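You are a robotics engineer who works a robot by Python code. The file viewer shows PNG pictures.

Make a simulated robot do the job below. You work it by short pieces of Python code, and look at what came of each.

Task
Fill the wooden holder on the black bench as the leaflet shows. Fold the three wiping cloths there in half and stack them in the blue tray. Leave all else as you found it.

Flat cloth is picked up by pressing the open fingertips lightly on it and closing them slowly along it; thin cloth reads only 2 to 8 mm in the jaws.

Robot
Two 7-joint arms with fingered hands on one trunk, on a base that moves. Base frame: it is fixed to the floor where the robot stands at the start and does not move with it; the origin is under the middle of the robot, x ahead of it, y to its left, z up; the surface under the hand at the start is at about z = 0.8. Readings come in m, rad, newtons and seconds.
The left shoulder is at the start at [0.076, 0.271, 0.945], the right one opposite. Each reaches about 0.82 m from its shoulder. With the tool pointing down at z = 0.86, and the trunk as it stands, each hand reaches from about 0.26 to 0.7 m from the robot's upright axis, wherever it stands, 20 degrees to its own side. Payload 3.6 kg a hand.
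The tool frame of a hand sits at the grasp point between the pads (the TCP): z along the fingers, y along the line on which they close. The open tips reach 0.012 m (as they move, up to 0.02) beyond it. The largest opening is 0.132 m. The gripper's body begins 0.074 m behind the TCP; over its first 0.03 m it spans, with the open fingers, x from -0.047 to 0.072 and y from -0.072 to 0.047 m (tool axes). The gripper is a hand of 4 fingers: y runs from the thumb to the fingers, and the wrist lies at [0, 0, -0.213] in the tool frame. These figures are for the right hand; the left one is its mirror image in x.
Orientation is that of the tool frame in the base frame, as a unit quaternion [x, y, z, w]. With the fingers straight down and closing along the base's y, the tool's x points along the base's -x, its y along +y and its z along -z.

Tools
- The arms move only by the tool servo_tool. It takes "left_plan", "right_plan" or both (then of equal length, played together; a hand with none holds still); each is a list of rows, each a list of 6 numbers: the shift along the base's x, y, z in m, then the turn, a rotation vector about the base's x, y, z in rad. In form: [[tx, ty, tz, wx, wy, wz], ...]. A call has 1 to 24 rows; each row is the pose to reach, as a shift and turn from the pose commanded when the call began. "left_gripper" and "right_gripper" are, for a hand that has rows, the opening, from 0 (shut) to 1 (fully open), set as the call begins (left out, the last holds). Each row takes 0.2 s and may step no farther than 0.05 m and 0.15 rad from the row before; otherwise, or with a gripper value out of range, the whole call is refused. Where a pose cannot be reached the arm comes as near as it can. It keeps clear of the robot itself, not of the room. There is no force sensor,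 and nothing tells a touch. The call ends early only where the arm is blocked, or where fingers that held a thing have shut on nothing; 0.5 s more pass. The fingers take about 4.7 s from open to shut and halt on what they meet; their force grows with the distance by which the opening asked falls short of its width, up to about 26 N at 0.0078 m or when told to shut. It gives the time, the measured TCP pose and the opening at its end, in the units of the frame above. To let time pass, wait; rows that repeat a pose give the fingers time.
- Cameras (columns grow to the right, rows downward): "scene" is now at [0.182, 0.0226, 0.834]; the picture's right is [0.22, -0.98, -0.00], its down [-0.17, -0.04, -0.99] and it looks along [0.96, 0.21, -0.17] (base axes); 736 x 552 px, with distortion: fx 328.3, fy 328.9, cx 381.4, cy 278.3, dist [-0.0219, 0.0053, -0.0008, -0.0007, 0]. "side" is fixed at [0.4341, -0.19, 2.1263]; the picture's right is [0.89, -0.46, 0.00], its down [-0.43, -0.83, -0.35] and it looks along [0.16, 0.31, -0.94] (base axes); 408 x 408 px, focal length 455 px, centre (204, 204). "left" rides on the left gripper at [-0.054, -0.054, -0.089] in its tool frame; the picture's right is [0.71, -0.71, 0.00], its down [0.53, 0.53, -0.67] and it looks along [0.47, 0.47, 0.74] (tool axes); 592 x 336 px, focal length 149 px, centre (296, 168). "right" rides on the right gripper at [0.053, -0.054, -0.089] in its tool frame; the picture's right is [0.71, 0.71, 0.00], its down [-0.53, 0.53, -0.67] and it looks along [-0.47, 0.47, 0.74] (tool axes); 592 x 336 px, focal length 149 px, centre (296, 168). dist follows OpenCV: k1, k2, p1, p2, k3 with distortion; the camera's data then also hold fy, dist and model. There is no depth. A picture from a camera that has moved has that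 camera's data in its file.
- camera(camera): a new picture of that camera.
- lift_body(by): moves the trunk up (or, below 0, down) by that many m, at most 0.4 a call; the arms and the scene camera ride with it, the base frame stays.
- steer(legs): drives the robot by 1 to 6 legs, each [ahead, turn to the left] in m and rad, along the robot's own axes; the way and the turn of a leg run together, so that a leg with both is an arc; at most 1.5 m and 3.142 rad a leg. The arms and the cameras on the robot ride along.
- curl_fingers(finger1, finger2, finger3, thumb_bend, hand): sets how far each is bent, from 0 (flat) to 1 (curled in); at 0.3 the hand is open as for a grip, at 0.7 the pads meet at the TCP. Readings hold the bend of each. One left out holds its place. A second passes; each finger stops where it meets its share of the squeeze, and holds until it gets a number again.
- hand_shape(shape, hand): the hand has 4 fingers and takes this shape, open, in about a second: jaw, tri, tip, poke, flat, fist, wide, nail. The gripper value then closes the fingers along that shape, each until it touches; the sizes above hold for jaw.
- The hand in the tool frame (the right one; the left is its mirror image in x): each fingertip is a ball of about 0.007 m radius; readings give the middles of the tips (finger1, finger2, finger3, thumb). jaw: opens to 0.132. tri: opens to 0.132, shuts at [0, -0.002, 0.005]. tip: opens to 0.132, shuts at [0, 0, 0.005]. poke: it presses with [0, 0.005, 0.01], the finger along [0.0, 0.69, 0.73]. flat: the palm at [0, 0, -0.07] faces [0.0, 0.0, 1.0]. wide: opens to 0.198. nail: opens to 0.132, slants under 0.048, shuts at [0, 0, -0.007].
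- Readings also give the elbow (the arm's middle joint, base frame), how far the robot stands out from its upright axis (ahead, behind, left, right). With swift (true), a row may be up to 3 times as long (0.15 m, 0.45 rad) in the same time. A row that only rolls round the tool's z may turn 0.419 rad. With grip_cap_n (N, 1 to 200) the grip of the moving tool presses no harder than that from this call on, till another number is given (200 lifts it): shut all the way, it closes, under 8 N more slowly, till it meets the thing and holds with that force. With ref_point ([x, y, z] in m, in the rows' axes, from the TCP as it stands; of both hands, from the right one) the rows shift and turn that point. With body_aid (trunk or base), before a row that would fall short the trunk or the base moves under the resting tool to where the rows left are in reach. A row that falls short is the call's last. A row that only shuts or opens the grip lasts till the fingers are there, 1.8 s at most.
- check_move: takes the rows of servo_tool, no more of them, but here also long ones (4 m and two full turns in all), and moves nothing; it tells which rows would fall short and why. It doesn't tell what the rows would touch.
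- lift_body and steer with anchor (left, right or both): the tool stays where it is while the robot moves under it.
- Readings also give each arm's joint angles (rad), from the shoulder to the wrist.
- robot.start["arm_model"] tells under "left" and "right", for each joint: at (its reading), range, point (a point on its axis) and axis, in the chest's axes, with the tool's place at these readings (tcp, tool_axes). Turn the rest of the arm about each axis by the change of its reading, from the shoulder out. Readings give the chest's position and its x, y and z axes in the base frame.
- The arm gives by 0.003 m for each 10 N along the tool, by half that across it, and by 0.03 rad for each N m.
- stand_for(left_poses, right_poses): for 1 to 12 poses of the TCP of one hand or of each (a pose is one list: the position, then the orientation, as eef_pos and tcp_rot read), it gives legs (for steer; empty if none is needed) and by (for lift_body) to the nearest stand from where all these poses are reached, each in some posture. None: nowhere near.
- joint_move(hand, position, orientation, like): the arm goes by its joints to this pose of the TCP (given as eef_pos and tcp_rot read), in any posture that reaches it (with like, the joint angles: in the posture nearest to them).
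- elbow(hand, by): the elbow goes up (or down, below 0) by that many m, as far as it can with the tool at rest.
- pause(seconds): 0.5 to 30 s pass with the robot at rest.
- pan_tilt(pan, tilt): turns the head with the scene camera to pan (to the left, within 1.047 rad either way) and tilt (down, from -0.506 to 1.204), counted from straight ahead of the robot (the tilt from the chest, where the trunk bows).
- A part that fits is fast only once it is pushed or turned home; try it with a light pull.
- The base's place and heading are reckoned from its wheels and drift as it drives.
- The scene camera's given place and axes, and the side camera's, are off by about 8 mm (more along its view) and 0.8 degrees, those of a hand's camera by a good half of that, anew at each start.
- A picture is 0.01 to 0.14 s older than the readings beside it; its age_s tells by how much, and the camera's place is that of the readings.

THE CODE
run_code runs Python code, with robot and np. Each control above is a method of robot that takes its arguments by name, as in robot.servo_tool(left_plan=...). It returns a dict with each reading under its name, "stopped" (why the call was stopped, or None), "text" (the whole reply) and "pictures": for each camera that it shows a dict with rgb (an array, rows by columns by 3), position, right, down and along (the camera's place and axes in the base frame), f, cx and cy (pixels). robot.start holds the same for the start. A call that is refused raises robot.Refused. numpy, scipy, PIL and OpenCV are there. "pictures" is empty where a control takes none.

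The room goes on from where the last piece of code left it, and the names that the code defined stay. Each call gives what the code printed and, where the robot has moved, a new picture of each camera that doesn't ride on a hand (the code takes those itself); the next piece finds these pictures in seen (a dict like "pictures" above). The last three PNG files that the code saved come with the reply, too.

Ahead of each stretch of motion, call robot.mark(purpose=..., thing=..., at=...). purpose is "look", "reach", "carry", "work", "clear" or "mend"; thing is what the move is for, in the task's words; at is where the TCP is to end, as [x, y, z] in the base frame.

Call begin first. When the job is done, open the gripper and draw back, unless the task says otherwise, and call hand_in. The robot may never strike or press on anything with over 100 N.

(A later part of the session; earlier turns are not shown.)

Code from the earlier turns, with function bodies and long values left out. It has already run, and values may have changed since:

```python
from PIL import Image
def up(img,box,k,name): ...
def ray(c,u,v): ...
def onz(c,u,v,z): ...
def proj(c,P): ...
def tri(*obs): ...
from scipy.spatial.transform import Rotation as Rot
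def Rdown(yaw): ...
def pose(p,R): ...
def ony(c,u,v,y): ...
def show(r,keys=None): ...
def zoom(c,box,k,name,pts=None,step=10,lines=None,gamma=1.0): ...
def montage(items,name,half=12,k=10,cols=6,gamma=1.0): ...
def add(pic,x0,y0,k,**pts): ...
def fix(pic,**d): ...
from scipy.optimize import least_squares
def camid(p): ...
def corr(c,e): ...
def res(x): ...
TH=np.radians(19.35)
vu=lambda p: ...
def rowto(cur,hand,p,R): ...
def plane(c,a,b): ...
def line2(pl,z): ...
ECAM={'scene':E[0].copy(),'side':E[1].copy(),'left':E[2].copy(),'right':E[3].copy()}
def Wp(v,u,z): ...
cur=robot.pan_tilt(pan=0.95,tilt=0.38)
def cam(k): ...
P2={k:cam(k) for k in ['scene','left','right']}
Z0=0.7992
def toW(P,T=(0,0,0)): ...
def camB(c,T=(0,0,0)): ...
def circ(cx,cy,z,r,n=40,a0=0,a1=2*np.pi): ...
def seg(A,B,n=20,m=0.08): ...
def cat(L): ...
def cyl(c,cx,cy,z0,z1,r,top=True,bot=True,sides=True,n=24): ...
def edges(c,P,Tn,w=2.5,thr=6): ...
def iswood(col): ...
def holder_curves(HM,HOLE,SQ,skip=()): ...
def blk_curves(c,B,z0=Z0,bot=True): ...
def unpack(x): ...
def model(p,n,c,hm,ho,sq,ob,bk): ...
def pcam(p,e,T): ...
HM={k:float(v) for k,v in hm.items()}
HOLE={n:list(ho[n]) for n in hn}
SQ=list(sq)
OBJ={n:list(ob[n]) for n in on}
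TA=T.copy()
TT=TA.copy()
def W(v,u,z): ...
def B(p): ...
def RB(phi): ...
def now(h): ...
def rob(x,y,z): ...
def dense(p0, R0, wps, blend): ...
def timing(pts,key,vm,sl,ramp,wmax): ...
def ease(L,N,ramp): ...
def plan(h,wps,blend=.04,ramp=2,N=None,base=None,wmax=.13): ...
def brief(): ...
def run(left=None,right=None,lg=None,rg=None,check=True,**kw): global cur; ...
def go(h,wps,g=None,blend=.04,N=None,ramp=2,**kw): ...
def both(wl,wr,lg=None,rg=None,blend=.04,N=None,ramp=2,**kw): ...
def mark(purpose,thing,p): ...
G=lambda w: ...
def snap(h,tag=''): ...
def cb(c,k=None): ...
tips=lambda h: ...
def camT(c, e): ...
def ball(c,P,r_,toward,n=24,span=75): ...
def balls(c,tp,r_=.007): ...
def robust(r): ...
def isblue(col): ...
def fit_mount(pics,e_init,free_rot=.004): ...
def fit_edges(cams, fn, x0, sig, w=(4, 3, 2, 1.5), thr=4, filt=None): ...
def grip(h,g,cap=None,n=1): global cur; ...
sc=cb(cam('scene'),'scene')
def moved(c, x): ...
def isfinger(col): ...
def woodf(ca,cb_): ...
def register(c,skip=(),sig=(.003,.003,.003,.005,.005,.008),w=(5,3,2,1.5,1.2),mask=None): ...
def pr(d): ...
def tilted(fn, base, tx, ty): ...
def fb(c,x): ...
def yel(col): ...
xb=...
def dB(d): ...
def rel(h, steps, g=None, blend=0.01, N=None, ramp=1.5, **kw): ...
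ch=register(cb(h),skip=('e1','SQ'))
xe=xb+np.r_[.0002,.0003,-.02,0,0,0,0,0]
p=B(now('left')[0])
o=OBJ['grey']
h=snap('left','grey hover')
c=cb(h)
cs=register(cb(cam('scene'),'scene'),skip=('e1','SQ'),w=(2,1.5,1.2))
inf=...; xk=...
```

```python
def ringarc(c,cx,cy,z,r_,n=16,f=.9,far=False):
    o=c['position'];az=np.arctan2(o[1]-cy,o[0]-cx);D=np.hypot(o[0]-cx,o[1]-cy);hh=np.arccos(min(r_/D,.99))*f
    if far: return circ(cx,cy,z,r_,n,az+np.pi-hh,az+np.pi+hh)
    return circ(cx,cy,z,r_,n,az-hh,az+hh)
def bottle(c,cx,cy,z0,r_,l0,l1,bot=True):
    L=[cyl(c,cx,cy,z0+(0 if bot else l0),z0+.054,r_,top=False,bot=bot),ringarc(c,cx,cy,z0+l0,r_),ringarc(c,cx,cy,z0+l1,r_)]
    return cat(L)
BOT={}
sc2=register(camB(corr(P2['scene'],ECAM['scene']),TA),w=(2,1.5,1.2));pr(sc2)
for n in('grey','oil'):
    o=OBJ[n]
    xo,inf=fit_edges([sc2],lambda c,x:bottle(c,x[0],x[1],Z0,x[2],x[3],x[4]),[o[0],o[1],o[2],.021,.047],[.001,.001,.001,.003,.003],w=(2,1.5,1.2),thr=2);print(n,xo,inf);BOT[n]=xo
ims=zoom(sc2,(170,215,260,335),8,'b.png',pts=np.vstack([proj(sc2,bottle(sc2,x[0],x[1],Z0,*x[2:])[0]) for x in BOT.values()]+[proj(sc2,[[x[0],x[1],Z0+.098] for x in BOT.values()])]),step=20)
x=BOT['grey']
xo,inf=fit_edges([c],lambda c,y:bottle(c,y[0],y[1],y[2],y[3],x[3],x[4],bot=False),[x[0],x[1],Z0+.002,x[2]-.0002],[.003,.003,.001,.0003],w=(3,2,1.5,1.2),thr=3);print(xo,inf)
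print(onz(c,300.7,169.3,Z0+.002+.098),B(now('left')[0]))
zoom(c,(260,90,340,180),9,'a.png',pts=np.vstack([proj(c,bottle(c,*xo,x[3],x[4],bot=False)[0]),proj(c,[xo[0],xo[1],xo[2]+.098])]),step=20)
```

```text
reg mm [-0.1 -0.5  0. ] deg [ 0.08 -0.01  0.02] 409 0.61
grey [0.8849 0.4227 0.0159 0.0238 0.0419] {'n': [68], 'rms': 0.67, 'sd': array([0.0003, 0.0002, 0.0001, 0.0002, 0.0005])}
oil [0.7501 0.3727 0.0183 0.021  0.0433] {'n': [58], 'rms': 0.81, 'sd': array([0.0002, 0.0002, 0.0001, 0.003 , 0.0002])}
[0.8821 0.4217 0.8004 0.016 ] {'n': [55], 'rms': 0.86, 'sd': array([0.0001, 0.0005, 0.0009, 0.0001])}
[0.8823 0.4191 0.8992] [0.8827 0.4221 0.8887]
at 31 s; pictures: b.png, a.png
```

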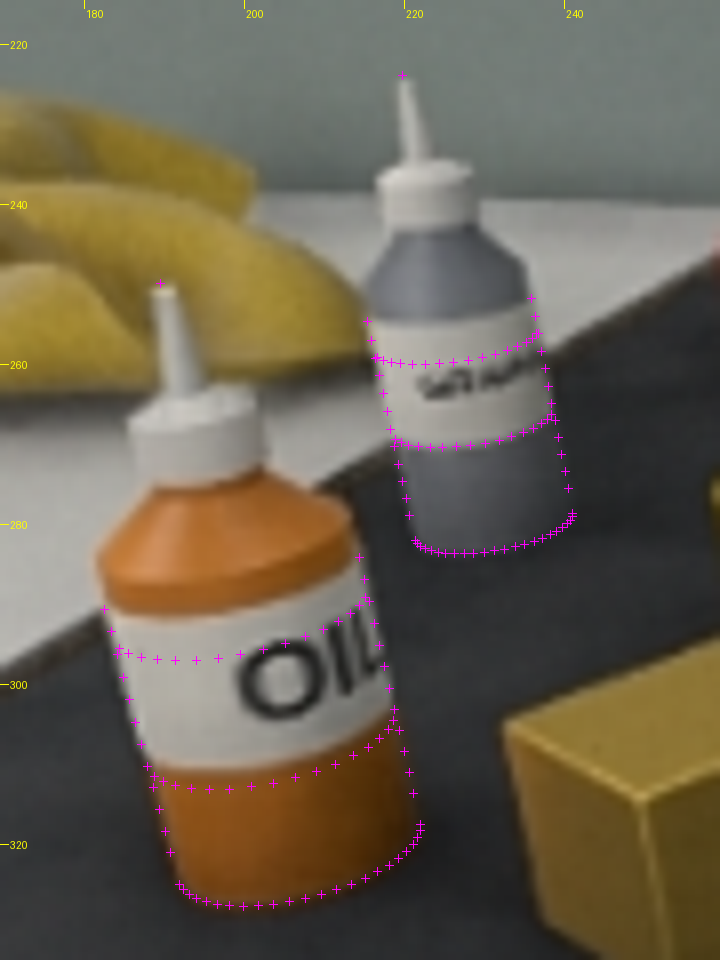

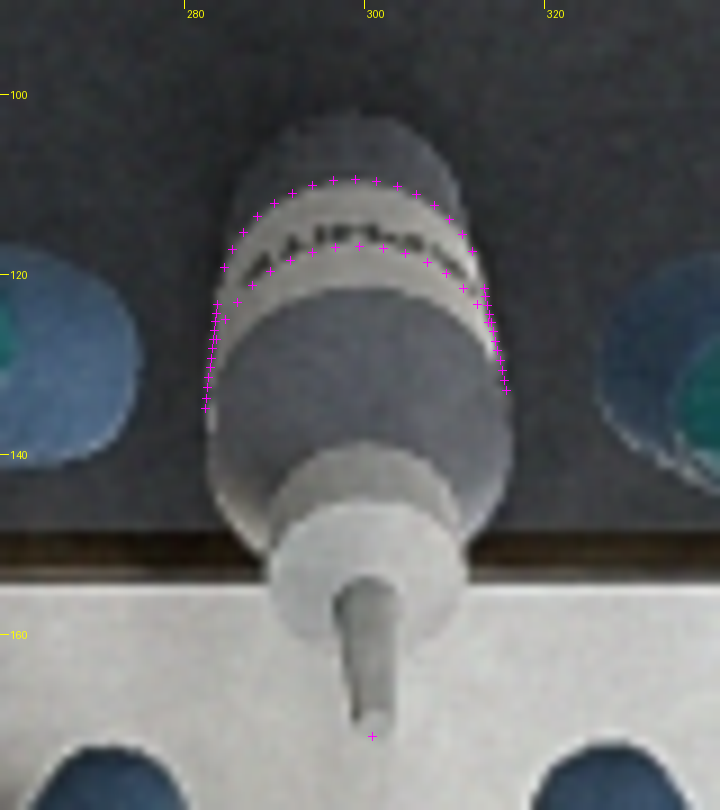

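```python
for n in('grey','oil'):
    o=BOT[n]
    xo,inf=fit_edges([sc2],lambda c,x:bottle(c,x[0],x[1],Z0,x[2],x[3],x[4]),[o[0],o[1],o[2],.024,.051],[.001,.001,.001,.003,.003],w=(2,1.5,1.2),thr=2);print(n,xo,inf);BOT[n]=xo
x=BOT['grey']
xo,inf=fit_edges([c],lambda c,y:bottle(c,y[0],y[1],y[2],y[3],x[3],x[4],bot=False),[.8821,.4217,Z0+.0015,x[2]-.0001],[.003,.003,.001,.0002],w=(2,1.5,1.2),thr=3);print(xo,inf)
p=B(now('left')[0]);d=np.r_[xo[:2]-p[:2],xo[2]+.044+.005-p[2]];print(d)
assert np.linalg.norm(d[:2])<.003
rel('left',[(d*[1,1,.4],None,.012),(d,None,.012)],g=G(.044))
brief()
grip('left',0,cap=8);brief();print(cur['left_fingertips'])
h=snap('left','grey grip');c=cb(h)
zoom(c,(240,90,360,230),7,'a.png',pts=np.vstack([proj(c,bottle(c,*xo,x[3],x[4])[0]),proj(c,[xo[0],xo[1],xo[2]+.097])]),step=20)
```

```text
grey [0.8852 0.4228 0.0159 0.0237 0.0502] {'n': [79], 'rms': 0.49, 'sd': array([0.0003, 0.0002, 0.0001, 0.0002, 0.0002])}
oil [0.7503 0.3728 0.0183 0.0241 0.0505] {'n': [78], 'rms': 0.61, 'sd': array([0.0002, 0.0002, 0.0001, 0.0001, 0.0001])}
[0.8821 0.4216 0.8017 0.016 ] {'n': [54], 'rms': 0.57, 'sd': array([0.0001, 0.0004, 0.0008, 0.0001])}
[-0.0006 -0.0005 -0.038 ]
left vuz [0.8826 0.4209 0.8492] phi -44.8 zaxis [-0.004  0.    -1.   ] w 0.0438 q [1.356, 2.117, -1.974, 1.766, -1.272, 0.965, -1.801]
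right vuz [ 0.2728 -0.3694  1.0414] phi -45.6 zaxis [ 0.005  0.004 -1.   ] w 0.1319 q [1.688, 1.562, -1.309, 2.122, 1.958, -1.6, -0.641]
t 33.1 stopped None chest [0.2014, 0.1952, 1.1134]
left vuz [0.8826 0.4211 0.8489] phi -44.7 zaxis [-0.004  0.    -1.   ] w 0.0271 q [1.356, 2.117, -1.974, 1.766, -1.272, 0.965, -1.801]
right vuz [ 0.2729 -0.3694  1.0415] phi -45.6 zaxis [ 0.005  0.004 -1.   ] w 0.1319 q [1.688, 1.562, -1.309, 2.122, 1.958, -1.6, -0.641]
t 34.6 stopped None chest [0.2014, 0.1953, 1.1134]
[[-0.0204, 0.0, 0.005], [-0.0001, 0.0204, 0.0049], [0.0179, 0.0004, 0.0042], [-0.0004, -0.0195, 0.0044]]
at 35 s; pictures: scene, side, a.png
```

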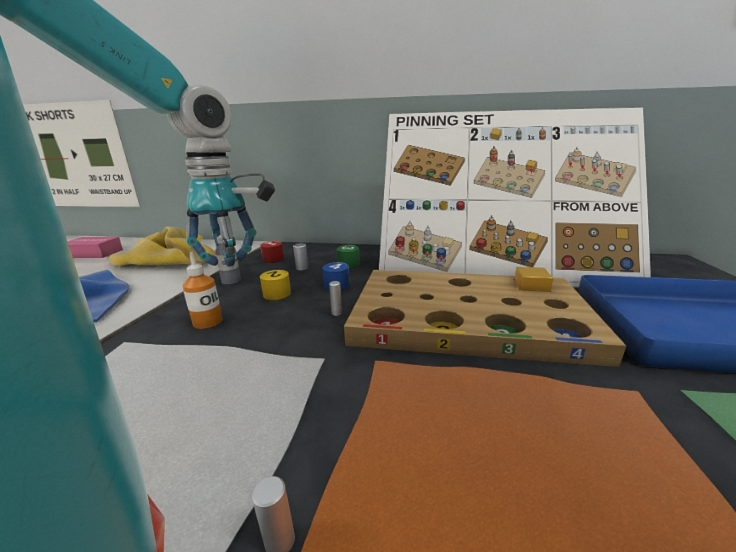

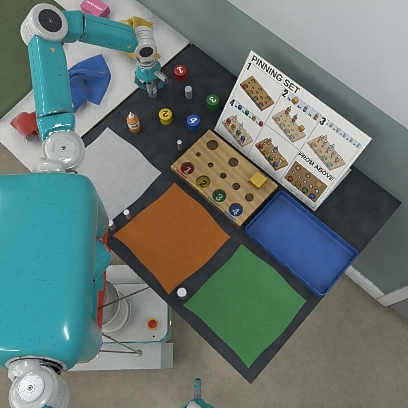

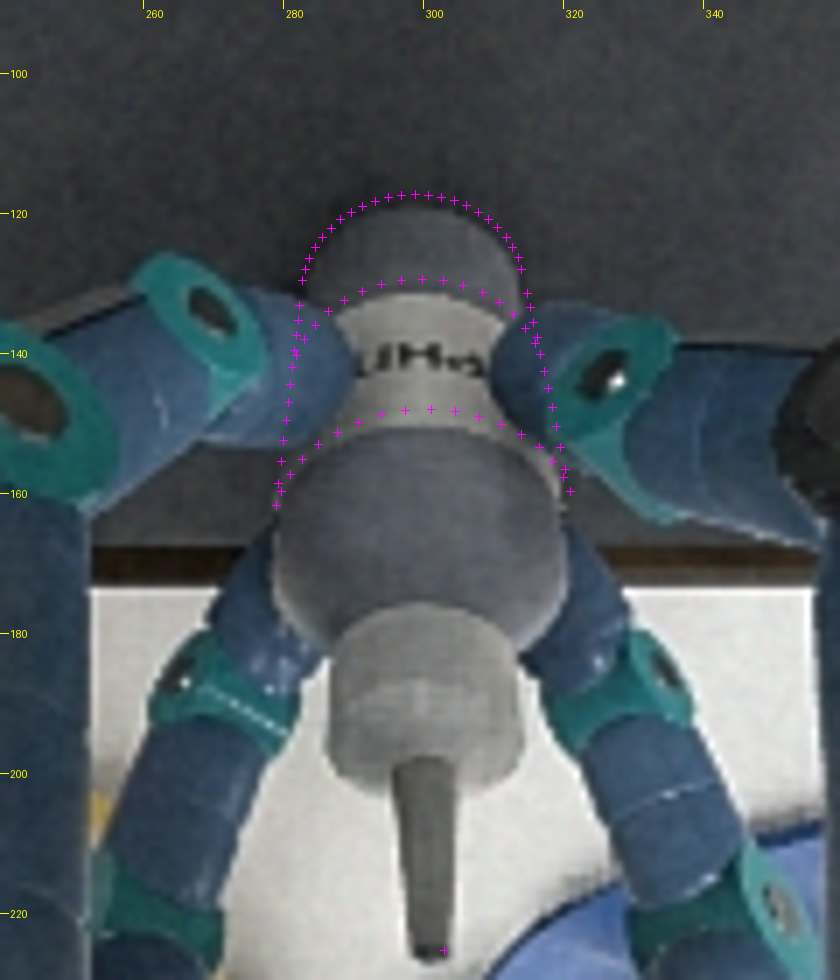

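```python
def carry(h,hole,zc,zh_,phi,off=(0,0),via=None):
    p=B(now(h)[0]);ph0=now(h)[1];t=HOLE[hole]
    wps=[(W(p[0],p[1],zc),ph0,.025)]
    if via: wps+=[(W(*v[:3]),RB(v[3]),.04) for v in via]
    wps+=[(W(t[0]+off[0],t[1]+off[1],zc),RB(phi),.04),(W(t[0]+off[0],t[1]+off[1],zh_),RB(phi),.015)]
    go(h,wps,blend=.028)
def views(h,skip,tag=''):
    hh=snap(h,tag);ch=register(cb(hh),skip=skip);pr(ch);cs=register(cb(cam('scene'),'scene'),skip=skip,w=(3,2,1.5,1.2));pr(cs);return ch,cs
def two(ch,cs,fn,name,center,hw=(55,60),sw=(28,34),kh=7,ks=12,holes=True):
    ims=[]
    for c,w,k in((ch,hw,kh),(cs,sw,ks)):
        u,v=proj(c,center)[0];pts=[proj(c,fn(c)[0])] if fn else []
        if holes: pts.append(proj(c,holder_curves(HM,HOLE,SQ)[0]))
        ims.append(zoom(c,(u-w[0],v-w[1],u+w[0],v+w[1]),k,None,pts=np.vstack(pts) if pts else None,step=20))
    M=Image.new('RGB',(sum(i.width for i in ims),max(i.height for i in ims)));M.paste(ims[0],(0,0));M.paste(ims[1],(ims[0].width,0));M.save(name)
mark('carry','grey bottle to the middle back hole of the holder',W(*HOLE['B2'][:2],.862))
carry('left','B2',.91,.882,-45,off=(0,0));brief()
FILLED=['SQ'];ch,cs=views('left',('e1',*FILLED,'B2'),'grey over')
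p=B(now('left')[0]);x=BOT['grey']
fbo=lambda c,y:tilted(bottle(c,y[0],y[1],y[2],y[5],x[3],x[4]),y[:3],y[3],y[4])
y0=[p[0],p[1],p[2]-.051,0,0,.0158]
y,inf=fit_edges([ch,cs],fbo,y0,[.003,.003,.003,.03,.03,.0002],w=(3,2,1.5,1.2),thr=3,filt=lambda a,b:~isfinger(a)&~isfinger(b))
print(y,inf,'off mm',(np.array(HOLE['B2'][:2])-y[:2])*1e3,'gap',y[2]-HM['zh'])
two(ch,cs,lambda c:fbo(c,y),'a.png',y[:3]+[0,0,.025])
```

```text
left vuz [0.8673 0.0403 0.8825] phi -45.2 zaxis [-0.002  0.001 -1.   ] w 0.0269 q [1.536, 1.288, -1.667, 1.634, -1.374, 1.236, -0.96]
right vuz [ 0.2731 -0.3698  1.0413] phi -45.6 zaxis [ 0.003  0.005 -1.   ] w 0.1319 q [1.688, 1.562, -1.309, 2.122, 1.958, -1.599, -0.641]
t 38.0 stopped None chest [0.2018, 0.195, 1.1136]
reg mm [-0.1 -1.2 -3. ] deg [-0.04  0.45  0.06] 119 0.8
reg mm [-0.3  0.2 -1. ] deg [ 0.01 -0.15 -0.03] 340 0.65
[0.8664 0.0405 0.8321 0.0073 0.007  0.0155] {'n': [57, 59], 'rms': 0.87, 'sd': array([0.0001, 0.0001, 0.0001, 0.0024, 0.002 , 0.0001])} off mm [0.5643 0.7087] gap 0.008008973833809607
at 38 s; pictures: scene, side, a.png
```

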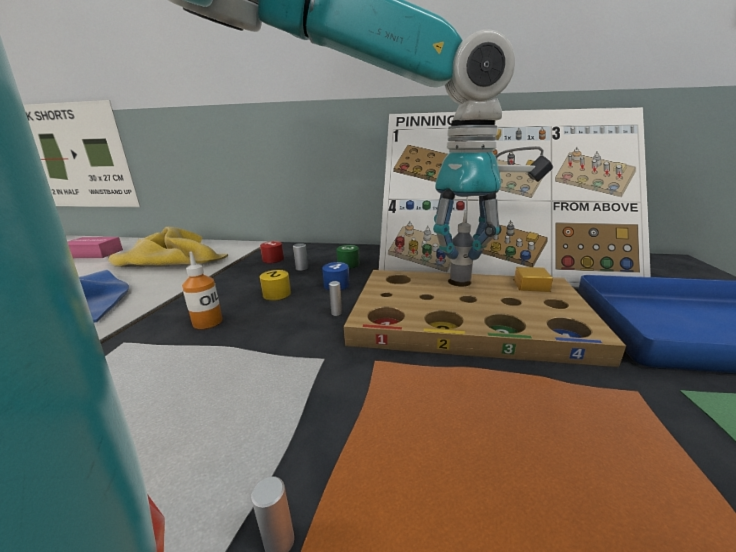

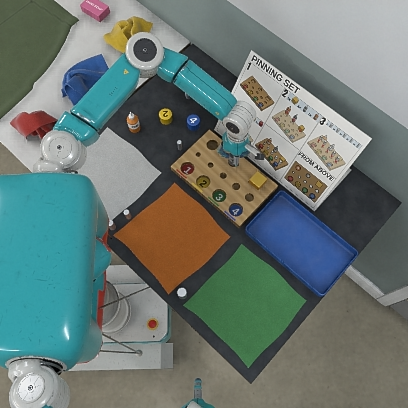

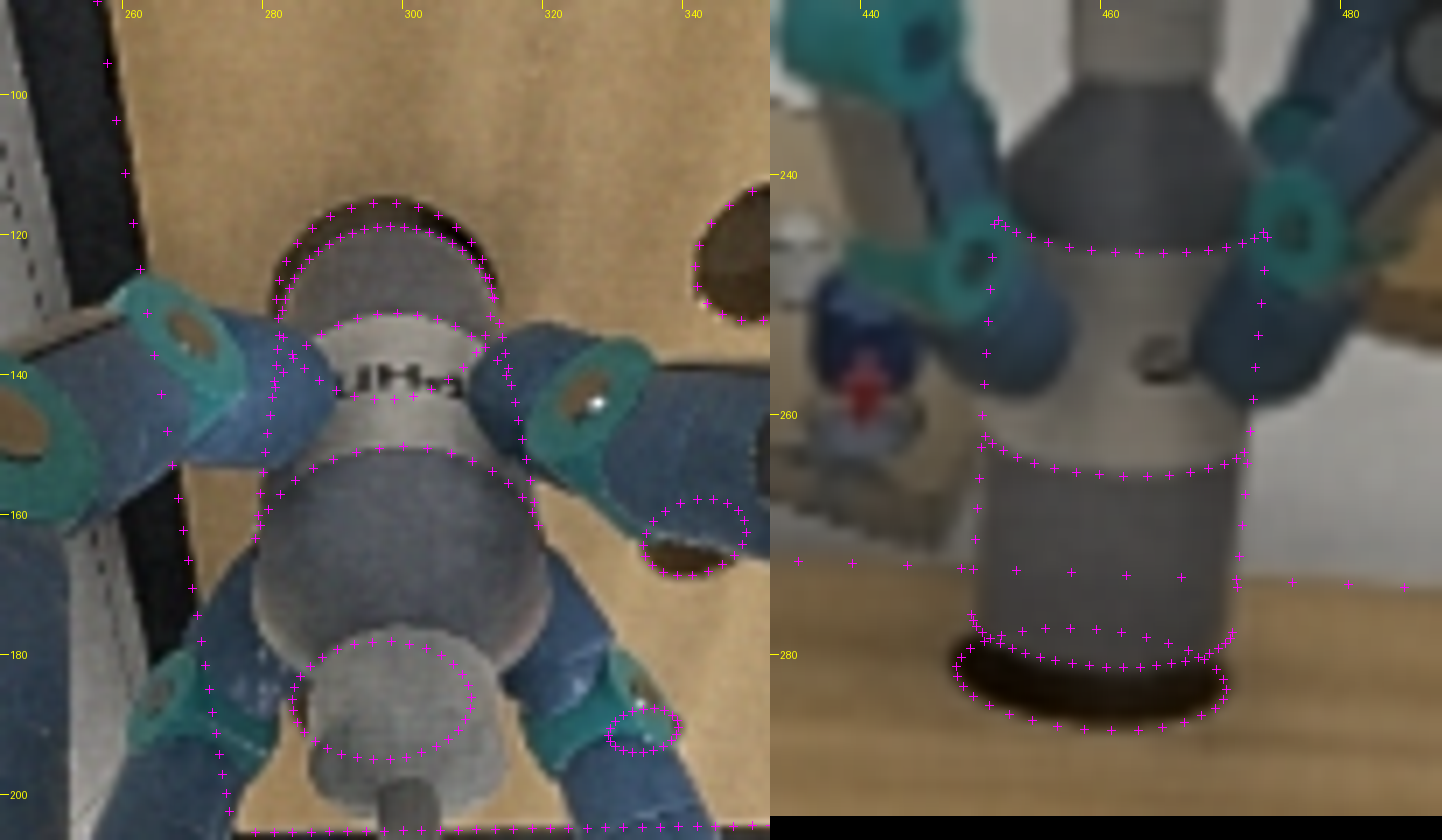

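```python
def insert(h,off,gap,depth,w=None):
    rel(h,[([off[0],off[1],-max(gap-.004,.001)],w,.003),([off[0],off[1],-gap-depth],w,.004)],blend=.0015)
insert('left',(.0005,.0006),.008,.0135);brief();print(cur['left_fingertips'])
ch,cs=views('left',('e1',*FILLED,'B2'),'grey in')
ye=y+np.r_[.0005,.0006,-.0215,0,0,0]
two(ch,cs,lambda c:fbo(c,ye),'a.png',ye[:3]+[0,0,.035],kh=5,ks=9,holes=False)
```

```text
left vuz [0.8672 0.0414 0.8609] phi -45.2 zaxis [ 0.  0. -1.] w 0.0269 q [1.496, 1.271, -1.676, 1.627, -1.398, 1.194, -0.955]
right vuz [ 0.2729 -0.3697  1.0414] phi -45.6 zaxis [ 0.005  0.004 -1.   ] w 0.1319 q [1.688, 1.562, -1.309, 2.122, 1.958, -1.599, -0.641]
t 40.0 stopped None chest [0.2016, 0.1951, 1.1136]
[[-0.0204, 0.0, 0.005], [-0.0001, 0.0204, 0.0049], [0.0192, -0.0001, 0.0051], [-0.0004, -0.0195, 0.0044]]
reg mm [-0.6 -1.2 -2.8] deg [-0.04  0.29  0.03] 129 0.93
reg mm [-0.2 -0.1 -1.1] deg [ 0.02 -0.16 -0.02] 342 0.64
at 40 s; pictures: scene, side, a.png
```

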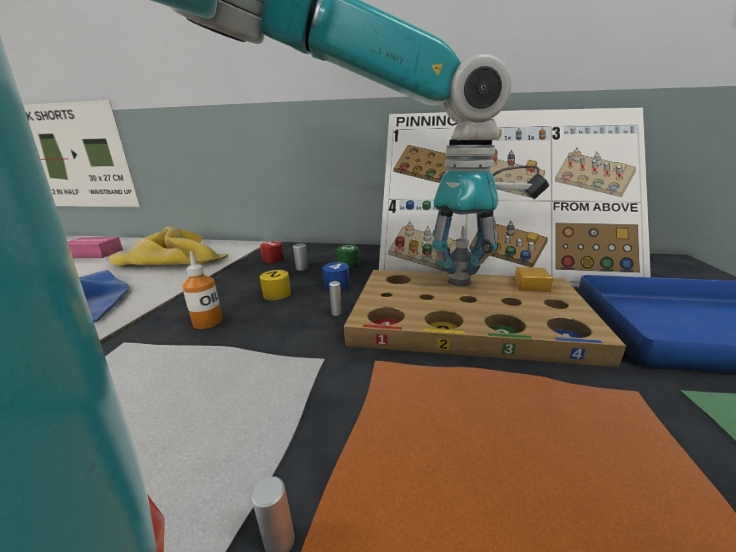

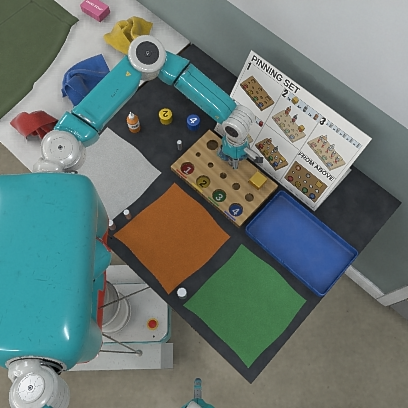

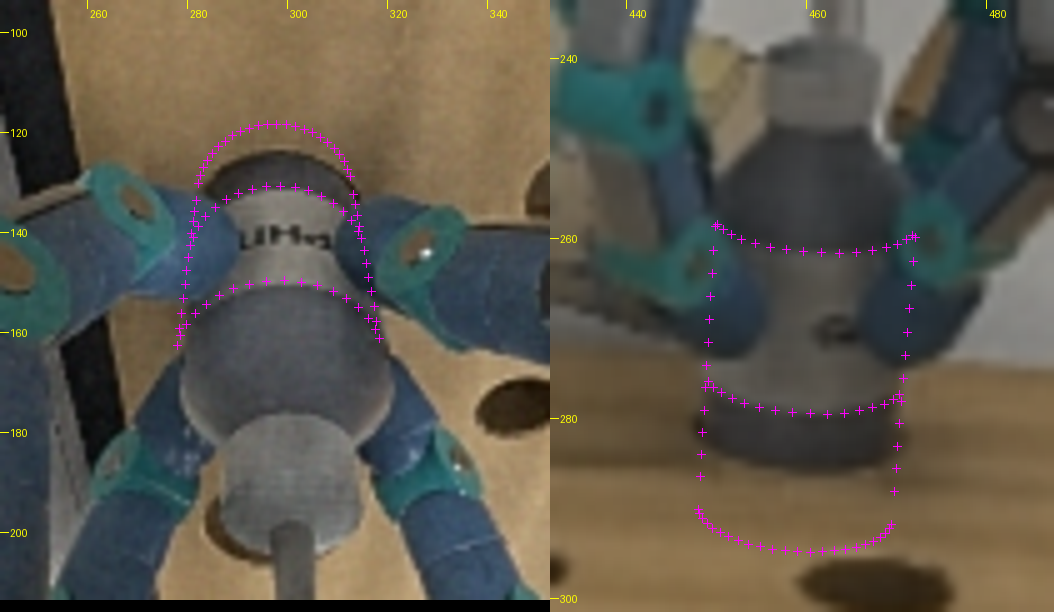

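```python
HM['v1']=.9009
p=B(now('left')[0])
mark('clear','grey bottle',W(p[0],p[1],.945))
grip('left',G(.05));FILLED.append('B2')
o=BOT['oil']
mark('reach','oil bottle',W(o[0],o[1],.85))
go('left',[(W(p[0],p[1],.95),RB(-45),.025),(W(o[0]-.002,o[1]-.001,.95),RB(-45),.045),(W(o[0]-.002,o[1]-.001,.885),RB(-45),.02)],blend=.03,g=G(.06))
brief()
h=snap('left','oil hover');c=cb(h);x=o
xo,inf=fit_edges([c],lambda c,y:bottle(c,y[0],y[1],y[2],y[3],x[3],x[4],bot=True),[o[0]-.002,o[1]-.001,Z0+.002,.018],[.003,.003,.001,.0002],w=(4,3,2,1.5,1.2),thr=3);print(xo,inf)
zoom(c,(250,80,350,190),7,'a.png',pts=np.vstack([proj(c,bottle(c,*xo,x[3],x[4])[0]),proj(c,[xo[0],xo[1],xo[2]+.097])]),step=20)
```

```text
left vuz [0.7485 0.3726 0.8851] phi -45.3 zaxis [ 0.002  0.003 -1.   ] w 0.0598 q [1.55, 2.454, -1.969, 2.372, -1.571, 1.176, -1.401]
right vuz [ 0.2727 -0.3693  1.0417] phi -45.6 zaxis [ 0.005  0.004 -1.   ] w 0.1319 q [1.689, 1.564, -1.307, 2.121, 1.96, -1.6, -0.641]
t 44.7 stopped None chest [0.2012, 0.1954, 1.1129]
[0.7489 0.373  0.8011 0.0182] {'n': [79], 'rms': 0.77, 'sd': array([0.0001, 0.0003, 0.0006, 0.0001])}
at 45 s; pictures: scene, side, a.png
```

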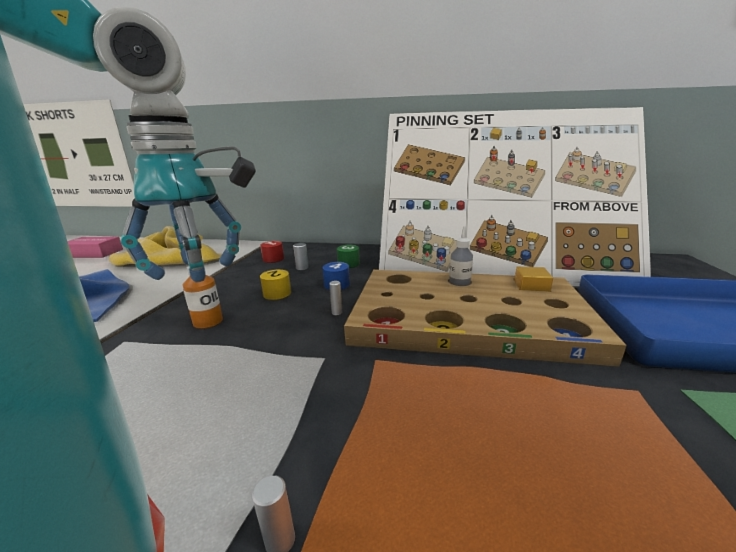

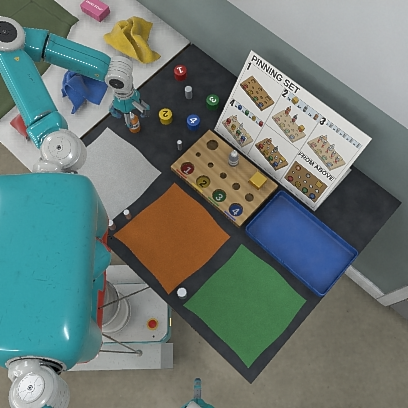

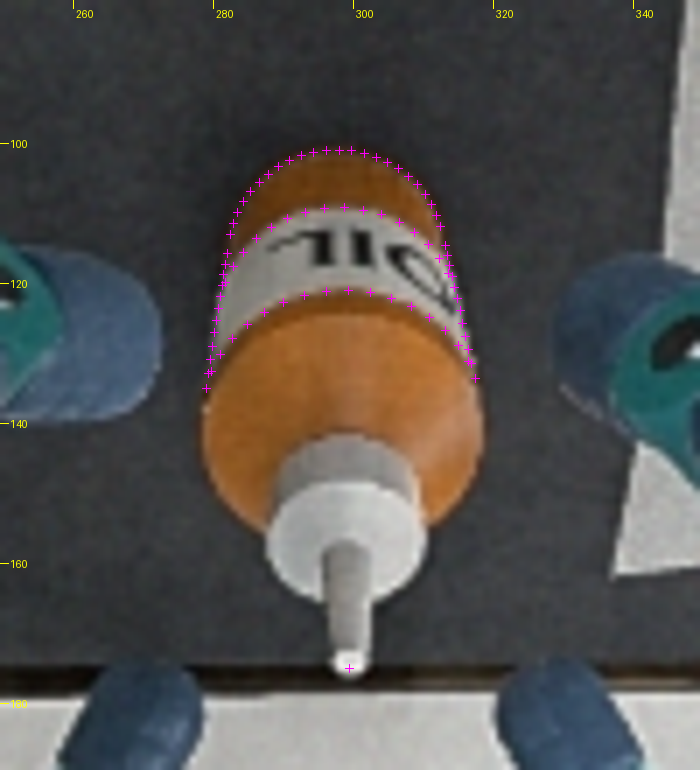

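```python
p=B(now('left')[0]);d=np.r_[xo[:2]-p[:2],xo[2]+.044+.005-p[2]];print(d)
rel('left',[(d*[1,1,.4],None,.012),(d,None,.012)],g=G(.048))
grip('left',0,cap=8);brief();print(cur['left_fingertips'])
assert .028<cur['left_width']<.038
mark('carry','oil bottle to the left back hole of the holder',W(*HOLE['B1'][:2],.862))
carry('left','B1',.915,.882,-45,off=(0,.001));brief()
ch,cs=views('left',('e1',*FILLED,'B1'),'oil over')
p=B(now('left')[0]);x=BOT['oil']
y0=[p[0],p[1],p[2]-.051,0,0,.0178]
y,inf=fit_edges([ch,cs],fbo,y0,[.003,.003,.003,.03,.03,.0002],w=(3,2,1.5,1.2),thr=3,filt=lambda a,b:~isfinger(a)&~isfinger(b))
print(y,inf,'off mm',(np.array(HOLE['B1'][:2])-y[:2])*1e3,'gap',y[2]-HM['zh'])
two(ch,cs,lambda c:fbo(c,y),'a.png',y[:3]+[0,0,.018],hw=(42,42),sw=(24,28),kh=9,ks=13)
```

```text
[ 0.0004  0.0003 -0.035 ]
left vuz [0.7483 0.3726 0.8501] phi -45.3 zaxis [ 0.002  0.003 -1.   ] w 0.031 q [1.457, 2.368, -2.047, 2.353, -1.651, 1.009, -1.347]
right vuz [ 0.2728 -0.3694  1.0415] phi -45.6 zaxis [ 0.005  0.004 -1.   ] w 0.1319 q [1.689, 1.564, -1.307, 2.121, 1.96, -1.602, -0.641]
t 47.5 stopped None chest [0.2014, 0.1951, 1.1126]
[[-0.0227, 0.0006, 0.0057], [0.0006, 0.023, 0.0057], [0.0218, 0.0003, 0.005], [-0.0002, -0.0222, 0.0053]]
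left vuz [0.8674 0.132  0.8815] phi -44.8 zaxis [-0.001 -0.002 -1.   ] w 0.0311 q [1.531, 1.555, -1.74, 1.833, -1.393, 1.176, -1.035]
right vuz [ 0.273  -0.3697  1.0414] phi -45.6 zaxis [ 0.005  0.004 -1.   ] w 0.1319 q [1.689, 1.564, -1.309, 2.121, 1.96, -1.6, -0.641]
t 50.6 stopped None chest [0.2017, 0.1949, 1.113]
reg mm [-0.4 -1.5 -2.1] deg [-0.07  0.22  0.11] 97 0.94
reg mm [-0.3 -0.3 -0.7] deg [ 0.05 -0.11  0.01] 308 0.6
[ 0.8668  0.1323  0.8294 -0.0026  0.003   0.0177] {'n': [58, 60], 'rms': 0.74, 'sd': array([0.0001, 0.0001, 0.0001, 0.0026, 0.0019, 0.0001])} off mm [ 0.4389 -1.0825] gap 0.005365313535050986
at 51 s; pictures: scene, side, a.png
```

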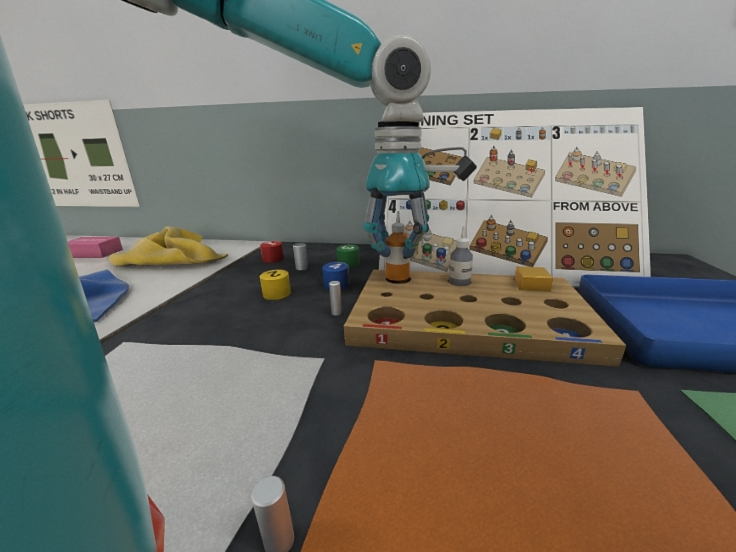

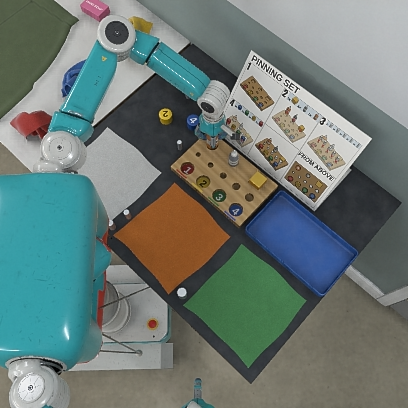

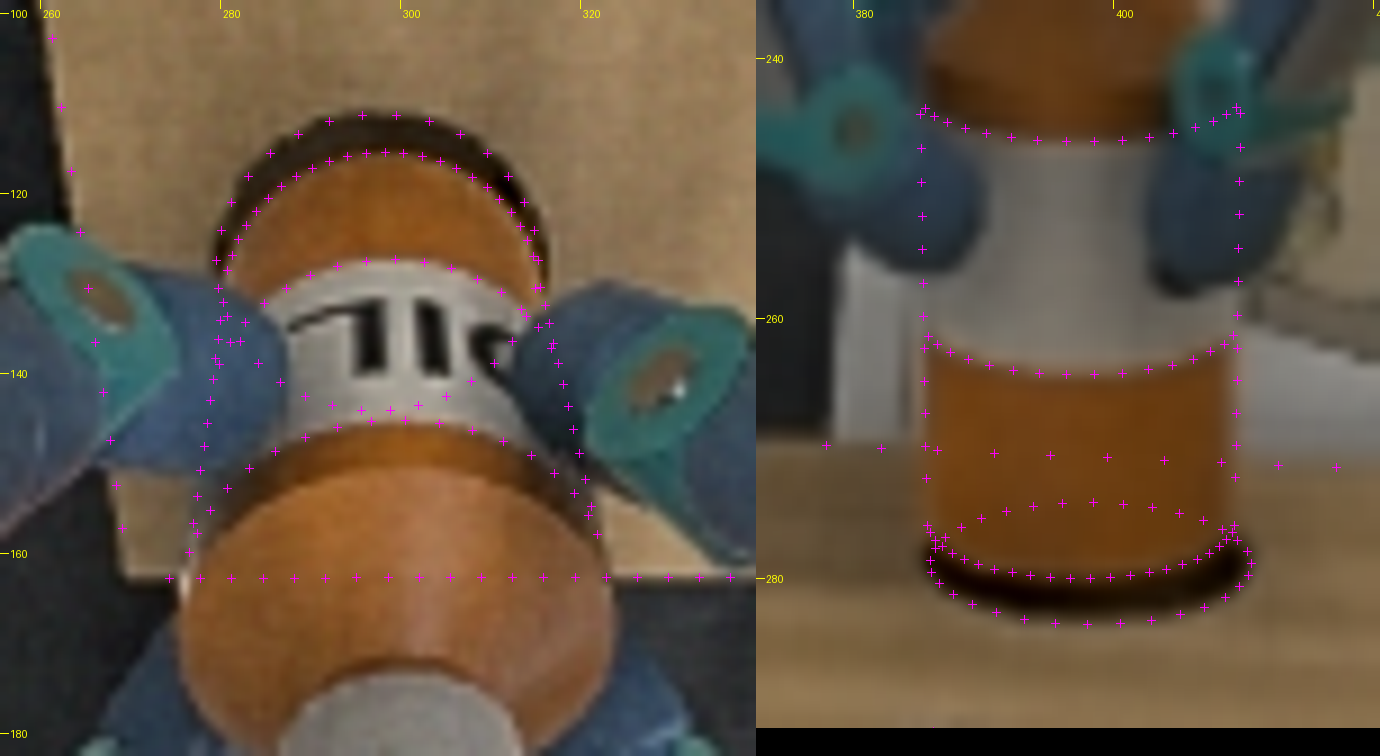

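```python
insert('left',(.0004,-.0011),.0054,.0135);brief();print(cur['left_fingertips'])
ch,cs=views('left',('e1',*FILLED,'B1'),'oil in')
ye=y+np.r_[.0004,-.0011,-.0189,0,0,0]
two(ch,cs,lambda c:fbo(c,ye),'a.png',ye[:3]+[0,0,.035],kh=5,ks=9,holes=False)
```

```text
left vuz [0.8683 0.1311 0.8634] phi -44.8 zaxis [ 0.001 -0.003 -1.   ] w 0.0309 q [1.494, 1.531, -1.749, 1.819, -1.415, 1.136, -1.028]
right vuz [ 0.273  -0.3697  1.0413] phi -45.6 zaxis [ 0.003  0.005 -1.   ] w 0.1319 q [1.689, 1.564, -1.309, 2.121, 1.96, -1.6, -0.641]
t 52.5 stopped None chest [0.2017, 0.1949, 1.113]
[[-0.0227, 0.0006, 0.0057], [-0.0004, 0.0227, 0.0047], [0.0214, 0.0005, 0.0047], [-0.0002, -0.0222, 0.0053]]
reg mm [-0.4 -1.5 -2.5] deg [-0.01  0.38  0.14] 90 0.8
reg mm [-0.3 -0.2 -0.7] deg [ 0.04 -0.11  0.  ] 308 0.6
at 52 s; pictures: scene, side, a.png
```

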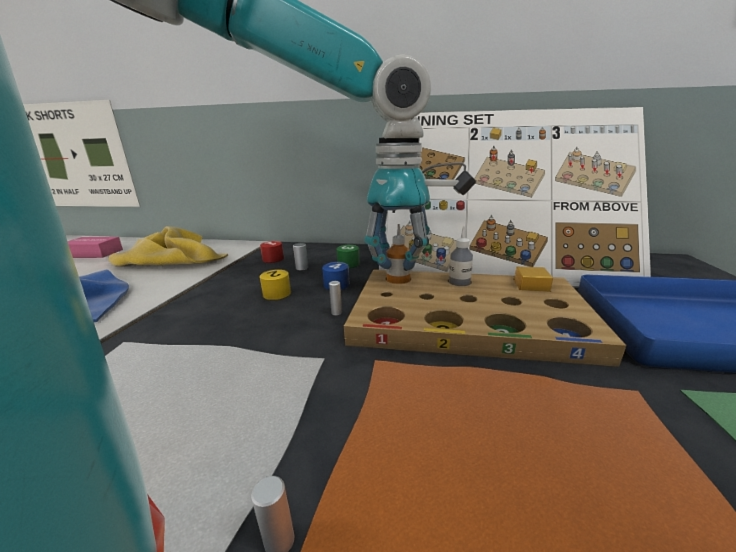

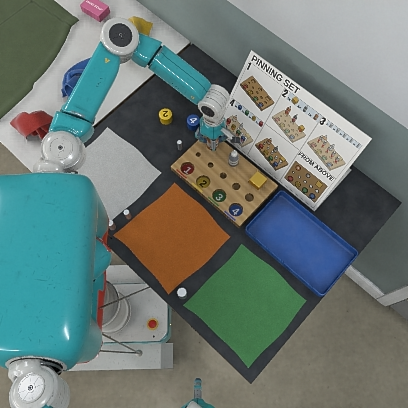

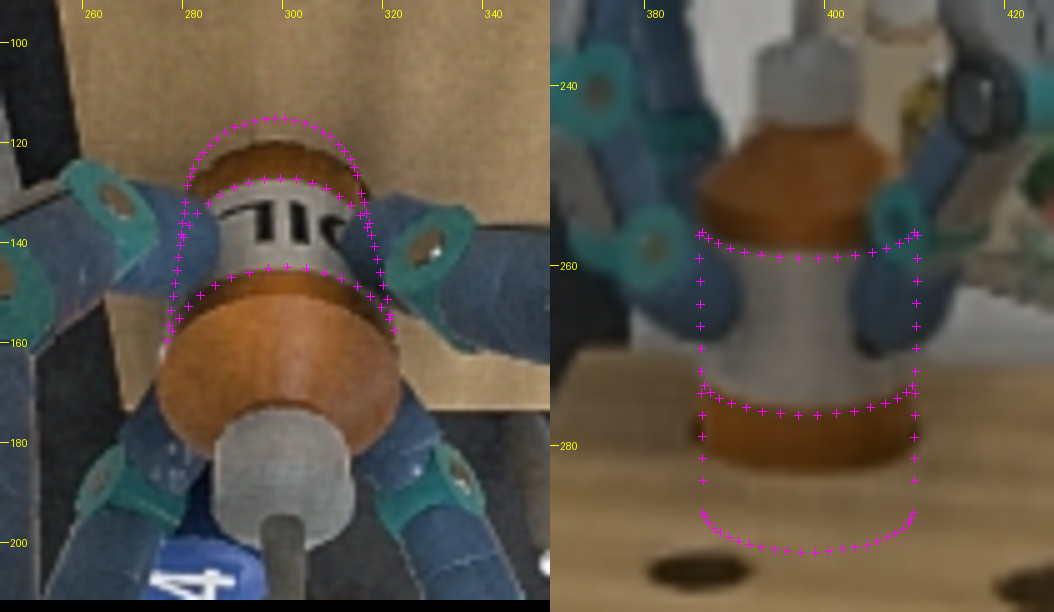

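```python
p=B(now('left')[0])
mark('clear','oil bottle',W(p[0],p[1],.95))
grip('left',G(.052));FILLED.append('B1')
o=OBJ['p5']
mark('reach','thickest steel pin',W(o[0],o[1],.842))
go('left',[(W(p[0],p[1],.955),RB(-45),.025),(W(.72,.06,.955),RB(-45),.045),(W(o[0],o[1],.92),RB(-45),.045),(W(o[0],o[1],.868),RB(-45),.02)],blend=.035,g=G(.046))
brief()
def pinc(c,cx,cy,z0,r_,H=.0442,top=True,bot=True,ch_=.0008):
    # steel pin with small chamfers
    L=[cyl(c,cx,cy,z0+ch_,z0+H-ch_,r_,top=top,bot=bot)]
    return cat(L)
def hover_fit(h,n,z=.002,tag=''):
    o=OBJ[n];c=cb(snap(h,n+' hover'+tag))
    xo,inf=fit_edges([c],lambda c,y:cat([pinc(c,y[0],y[1],y[2],y[3],bot=False),ringarc(c,y[0],y[1],y[2]+.0438,y[3]-.0004)]),[o[0],o[1],Z0+z,o[2]],[.004,.004,.001,.0003],w=(6,4,3,2,1.5),thr=5,filt=lambda a,b:~isfinger(a)&~isfinger(b))
    print(n,xo,inf,'delta mm',(xo[:2]-B(now(h)[0])[:2])*1e3)
    u,v=proj(c,[xo[0],xo[1],xo[2]+.03])[0]
    zoom(c,(u-55,v-45,u+55,v+55),7,'a.png',pts=proj(c,pinc(c,*xo)[0]),step=20)
    return xo
xo=hover_fit('left','p5')
```

```text
left vuz [ 0.4592 -0.1274  0.8682] phi -45.0 zaxis [ 0.     0.004 -1.   ] w 0.0452 q [1.827, 0.344, -1.641, 1.827, -1.442, 1.168, 0.234]
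right vuz [ 0.273  -0.3697  1.0414] phi -45.6 zaxis [ 0.005  0.004 -1.   ] w 0.1319 q [1.689, 1.564, -1.307, 2.121, 1.962, -1.602, -0.641]
t 57.6 stopped None chest [0.2017, 0.1948, 1.1124]
p5 [ 0.4599 -0.1257  0.8015  0.0132] {'n': [61], 'rms': 0.66, 'sd': array([0.0001, 0.0006, 0.0009, 0.0001])} delta mm [0.6559 1.6521]
at 58 s; pictures: scene, side, a.png
```

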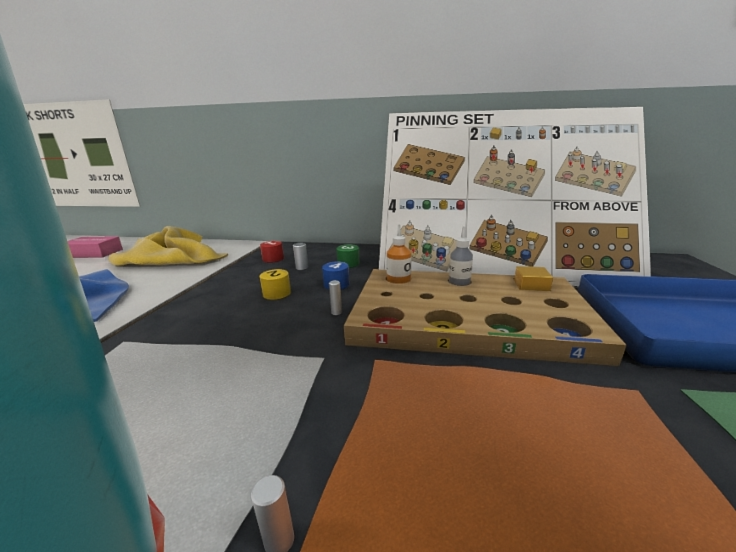

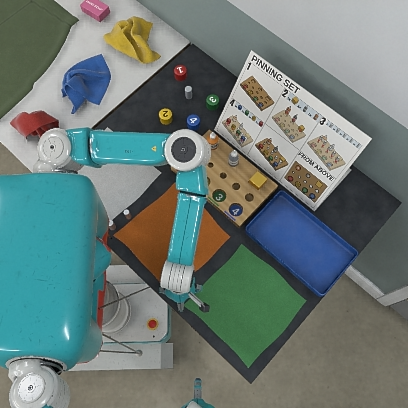

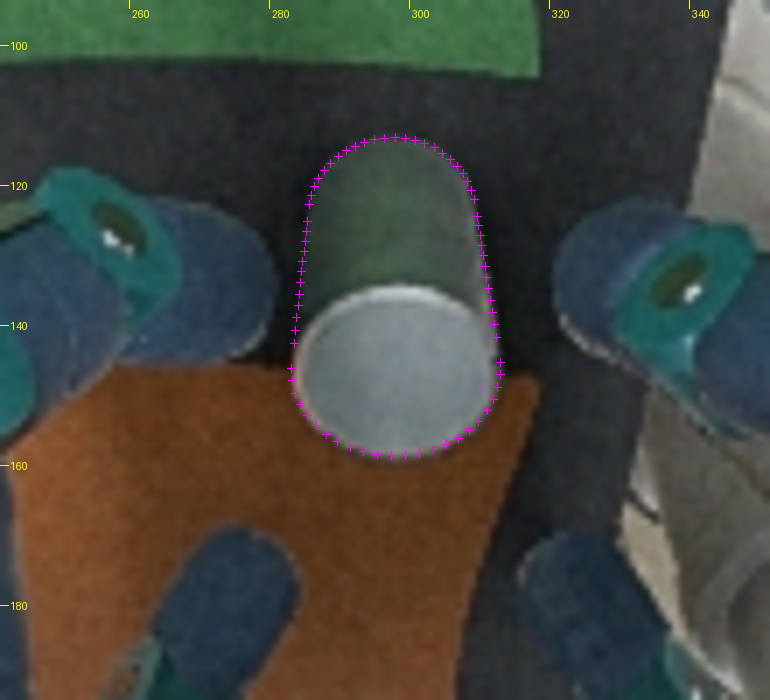

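```python
def pick(h,xo,hg,wopen,cap,lo,hi):
    p=B(now(h)[0]);d=np.r_[xo[:2]-p[:2],xo[2]+hg+.005-p[2]];assert np.linalg.norm(d[:2])<.008
    rel(h,[(d*[1,1,.35],None,.008),(d,None,.010)],g=G(wopen))
    grip(h,0,cap=cap);print('grip',B(now(h)[0]),cur[h+'_width'],cur[h+'_fingertips'],cur['stopped'])
    assert lo<cur[h+'_width']<hi
def over_fit(h,n,hole,below,r_,H=.0442,sides_only=False):
    ch,cs=views(h,('e1',*FILLED),n+' over');p=B(now(h)[0])
    p=p+ch['reg'][0][:3]
    f=lambda c,y:tilted(pinc(c,y[0],y[1],y[2],y[5],H=y[6]),y[:3],y[3],y[4])
    y,inf=fit_edges([ch,cs],f,[p[0],p[1],p[2]-below,0,0,r_,H],[.003,.003,.002,.03,.03,.0003,.0004],w=(3,2,1.5,1.2),thr=4,filt=lambda a,b:~isfinger(a)&~isfinger(b))
    off=np.array(HOLE[hole][:2])-y[:2]
    print(y,inf,'off mm',off*1e3,'gap',y[2]-HM['zh'],'tilt deg',np.degrees(y[3:5]))
    two(ch,cs,lambda c:f(c,y),'a.png',y[:3]+[0,0,.018],hw=(36,40),sw=(24,28),kh=10,ks=13)
    return y,off,f,ch,cs
pick('left',xo,.035,.038,12,.02,.028)
mark('carry','thickest steel pin to the fifth pin hole',W(*HOLE['H5'][:2],.853))
carry('left','H5',.895,.874,-45,off=(0,0.0005));brief()
y,off,f,ch,cs=over_fit('left','p5','H5',.04,.013)
```

```text
grip [ 0.4601 -0.1258  0.8409] 0.0215 [[-0.0174, 0.0006, 0.0044], [0.0004, 0.0172, 0.0053], [0.016, 0.0004, 0.0053], [0.0004, -0.0168, 0.0049]] None
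left vuz [ 0.811  -0.0736  0.8744] phi -45.0 zaxis [-0.002 -0.003 -1.   ] w 0.0211 q [1.593, 0.958, -1.663, 1.473, -1.361, 1.246, -0.778]
right vuz [ 0.2731 -0.3698  1.0413] phi -45.6 zaxis [ 0.003  0.005 -1.   ] w 0.1319 q [1.688, 1.562, -1.309, 2.121, 1.96, -1.6, -0.641]
t 63.6 stopped None chest [0.2018, 0.195, 1.1135]
reg mm [ 0.4 -2.  -1.1] deg [-0.28  0.36  0.24] 173 0.74
reg mm [-0.3  0.  -1. ] deg [ 0.02 -0.16 -0.02] 298 0.62
[ 0.8098 -0.0738  0.83    0.0094  0.0079  0.0132  0.0462] {'n': [38, 44], 'rms': 0.85, 'sd': array([0.0001, 0.0001, 0.0001, 0.0047, 0.0076, 0.0001, 0.0002])} off mm [ 1.5653 -0.9512] gap 0.005884862773374411 tilt deg [0.5384 0.4515]
at 64 s; pictures: scene, side, a.png
```

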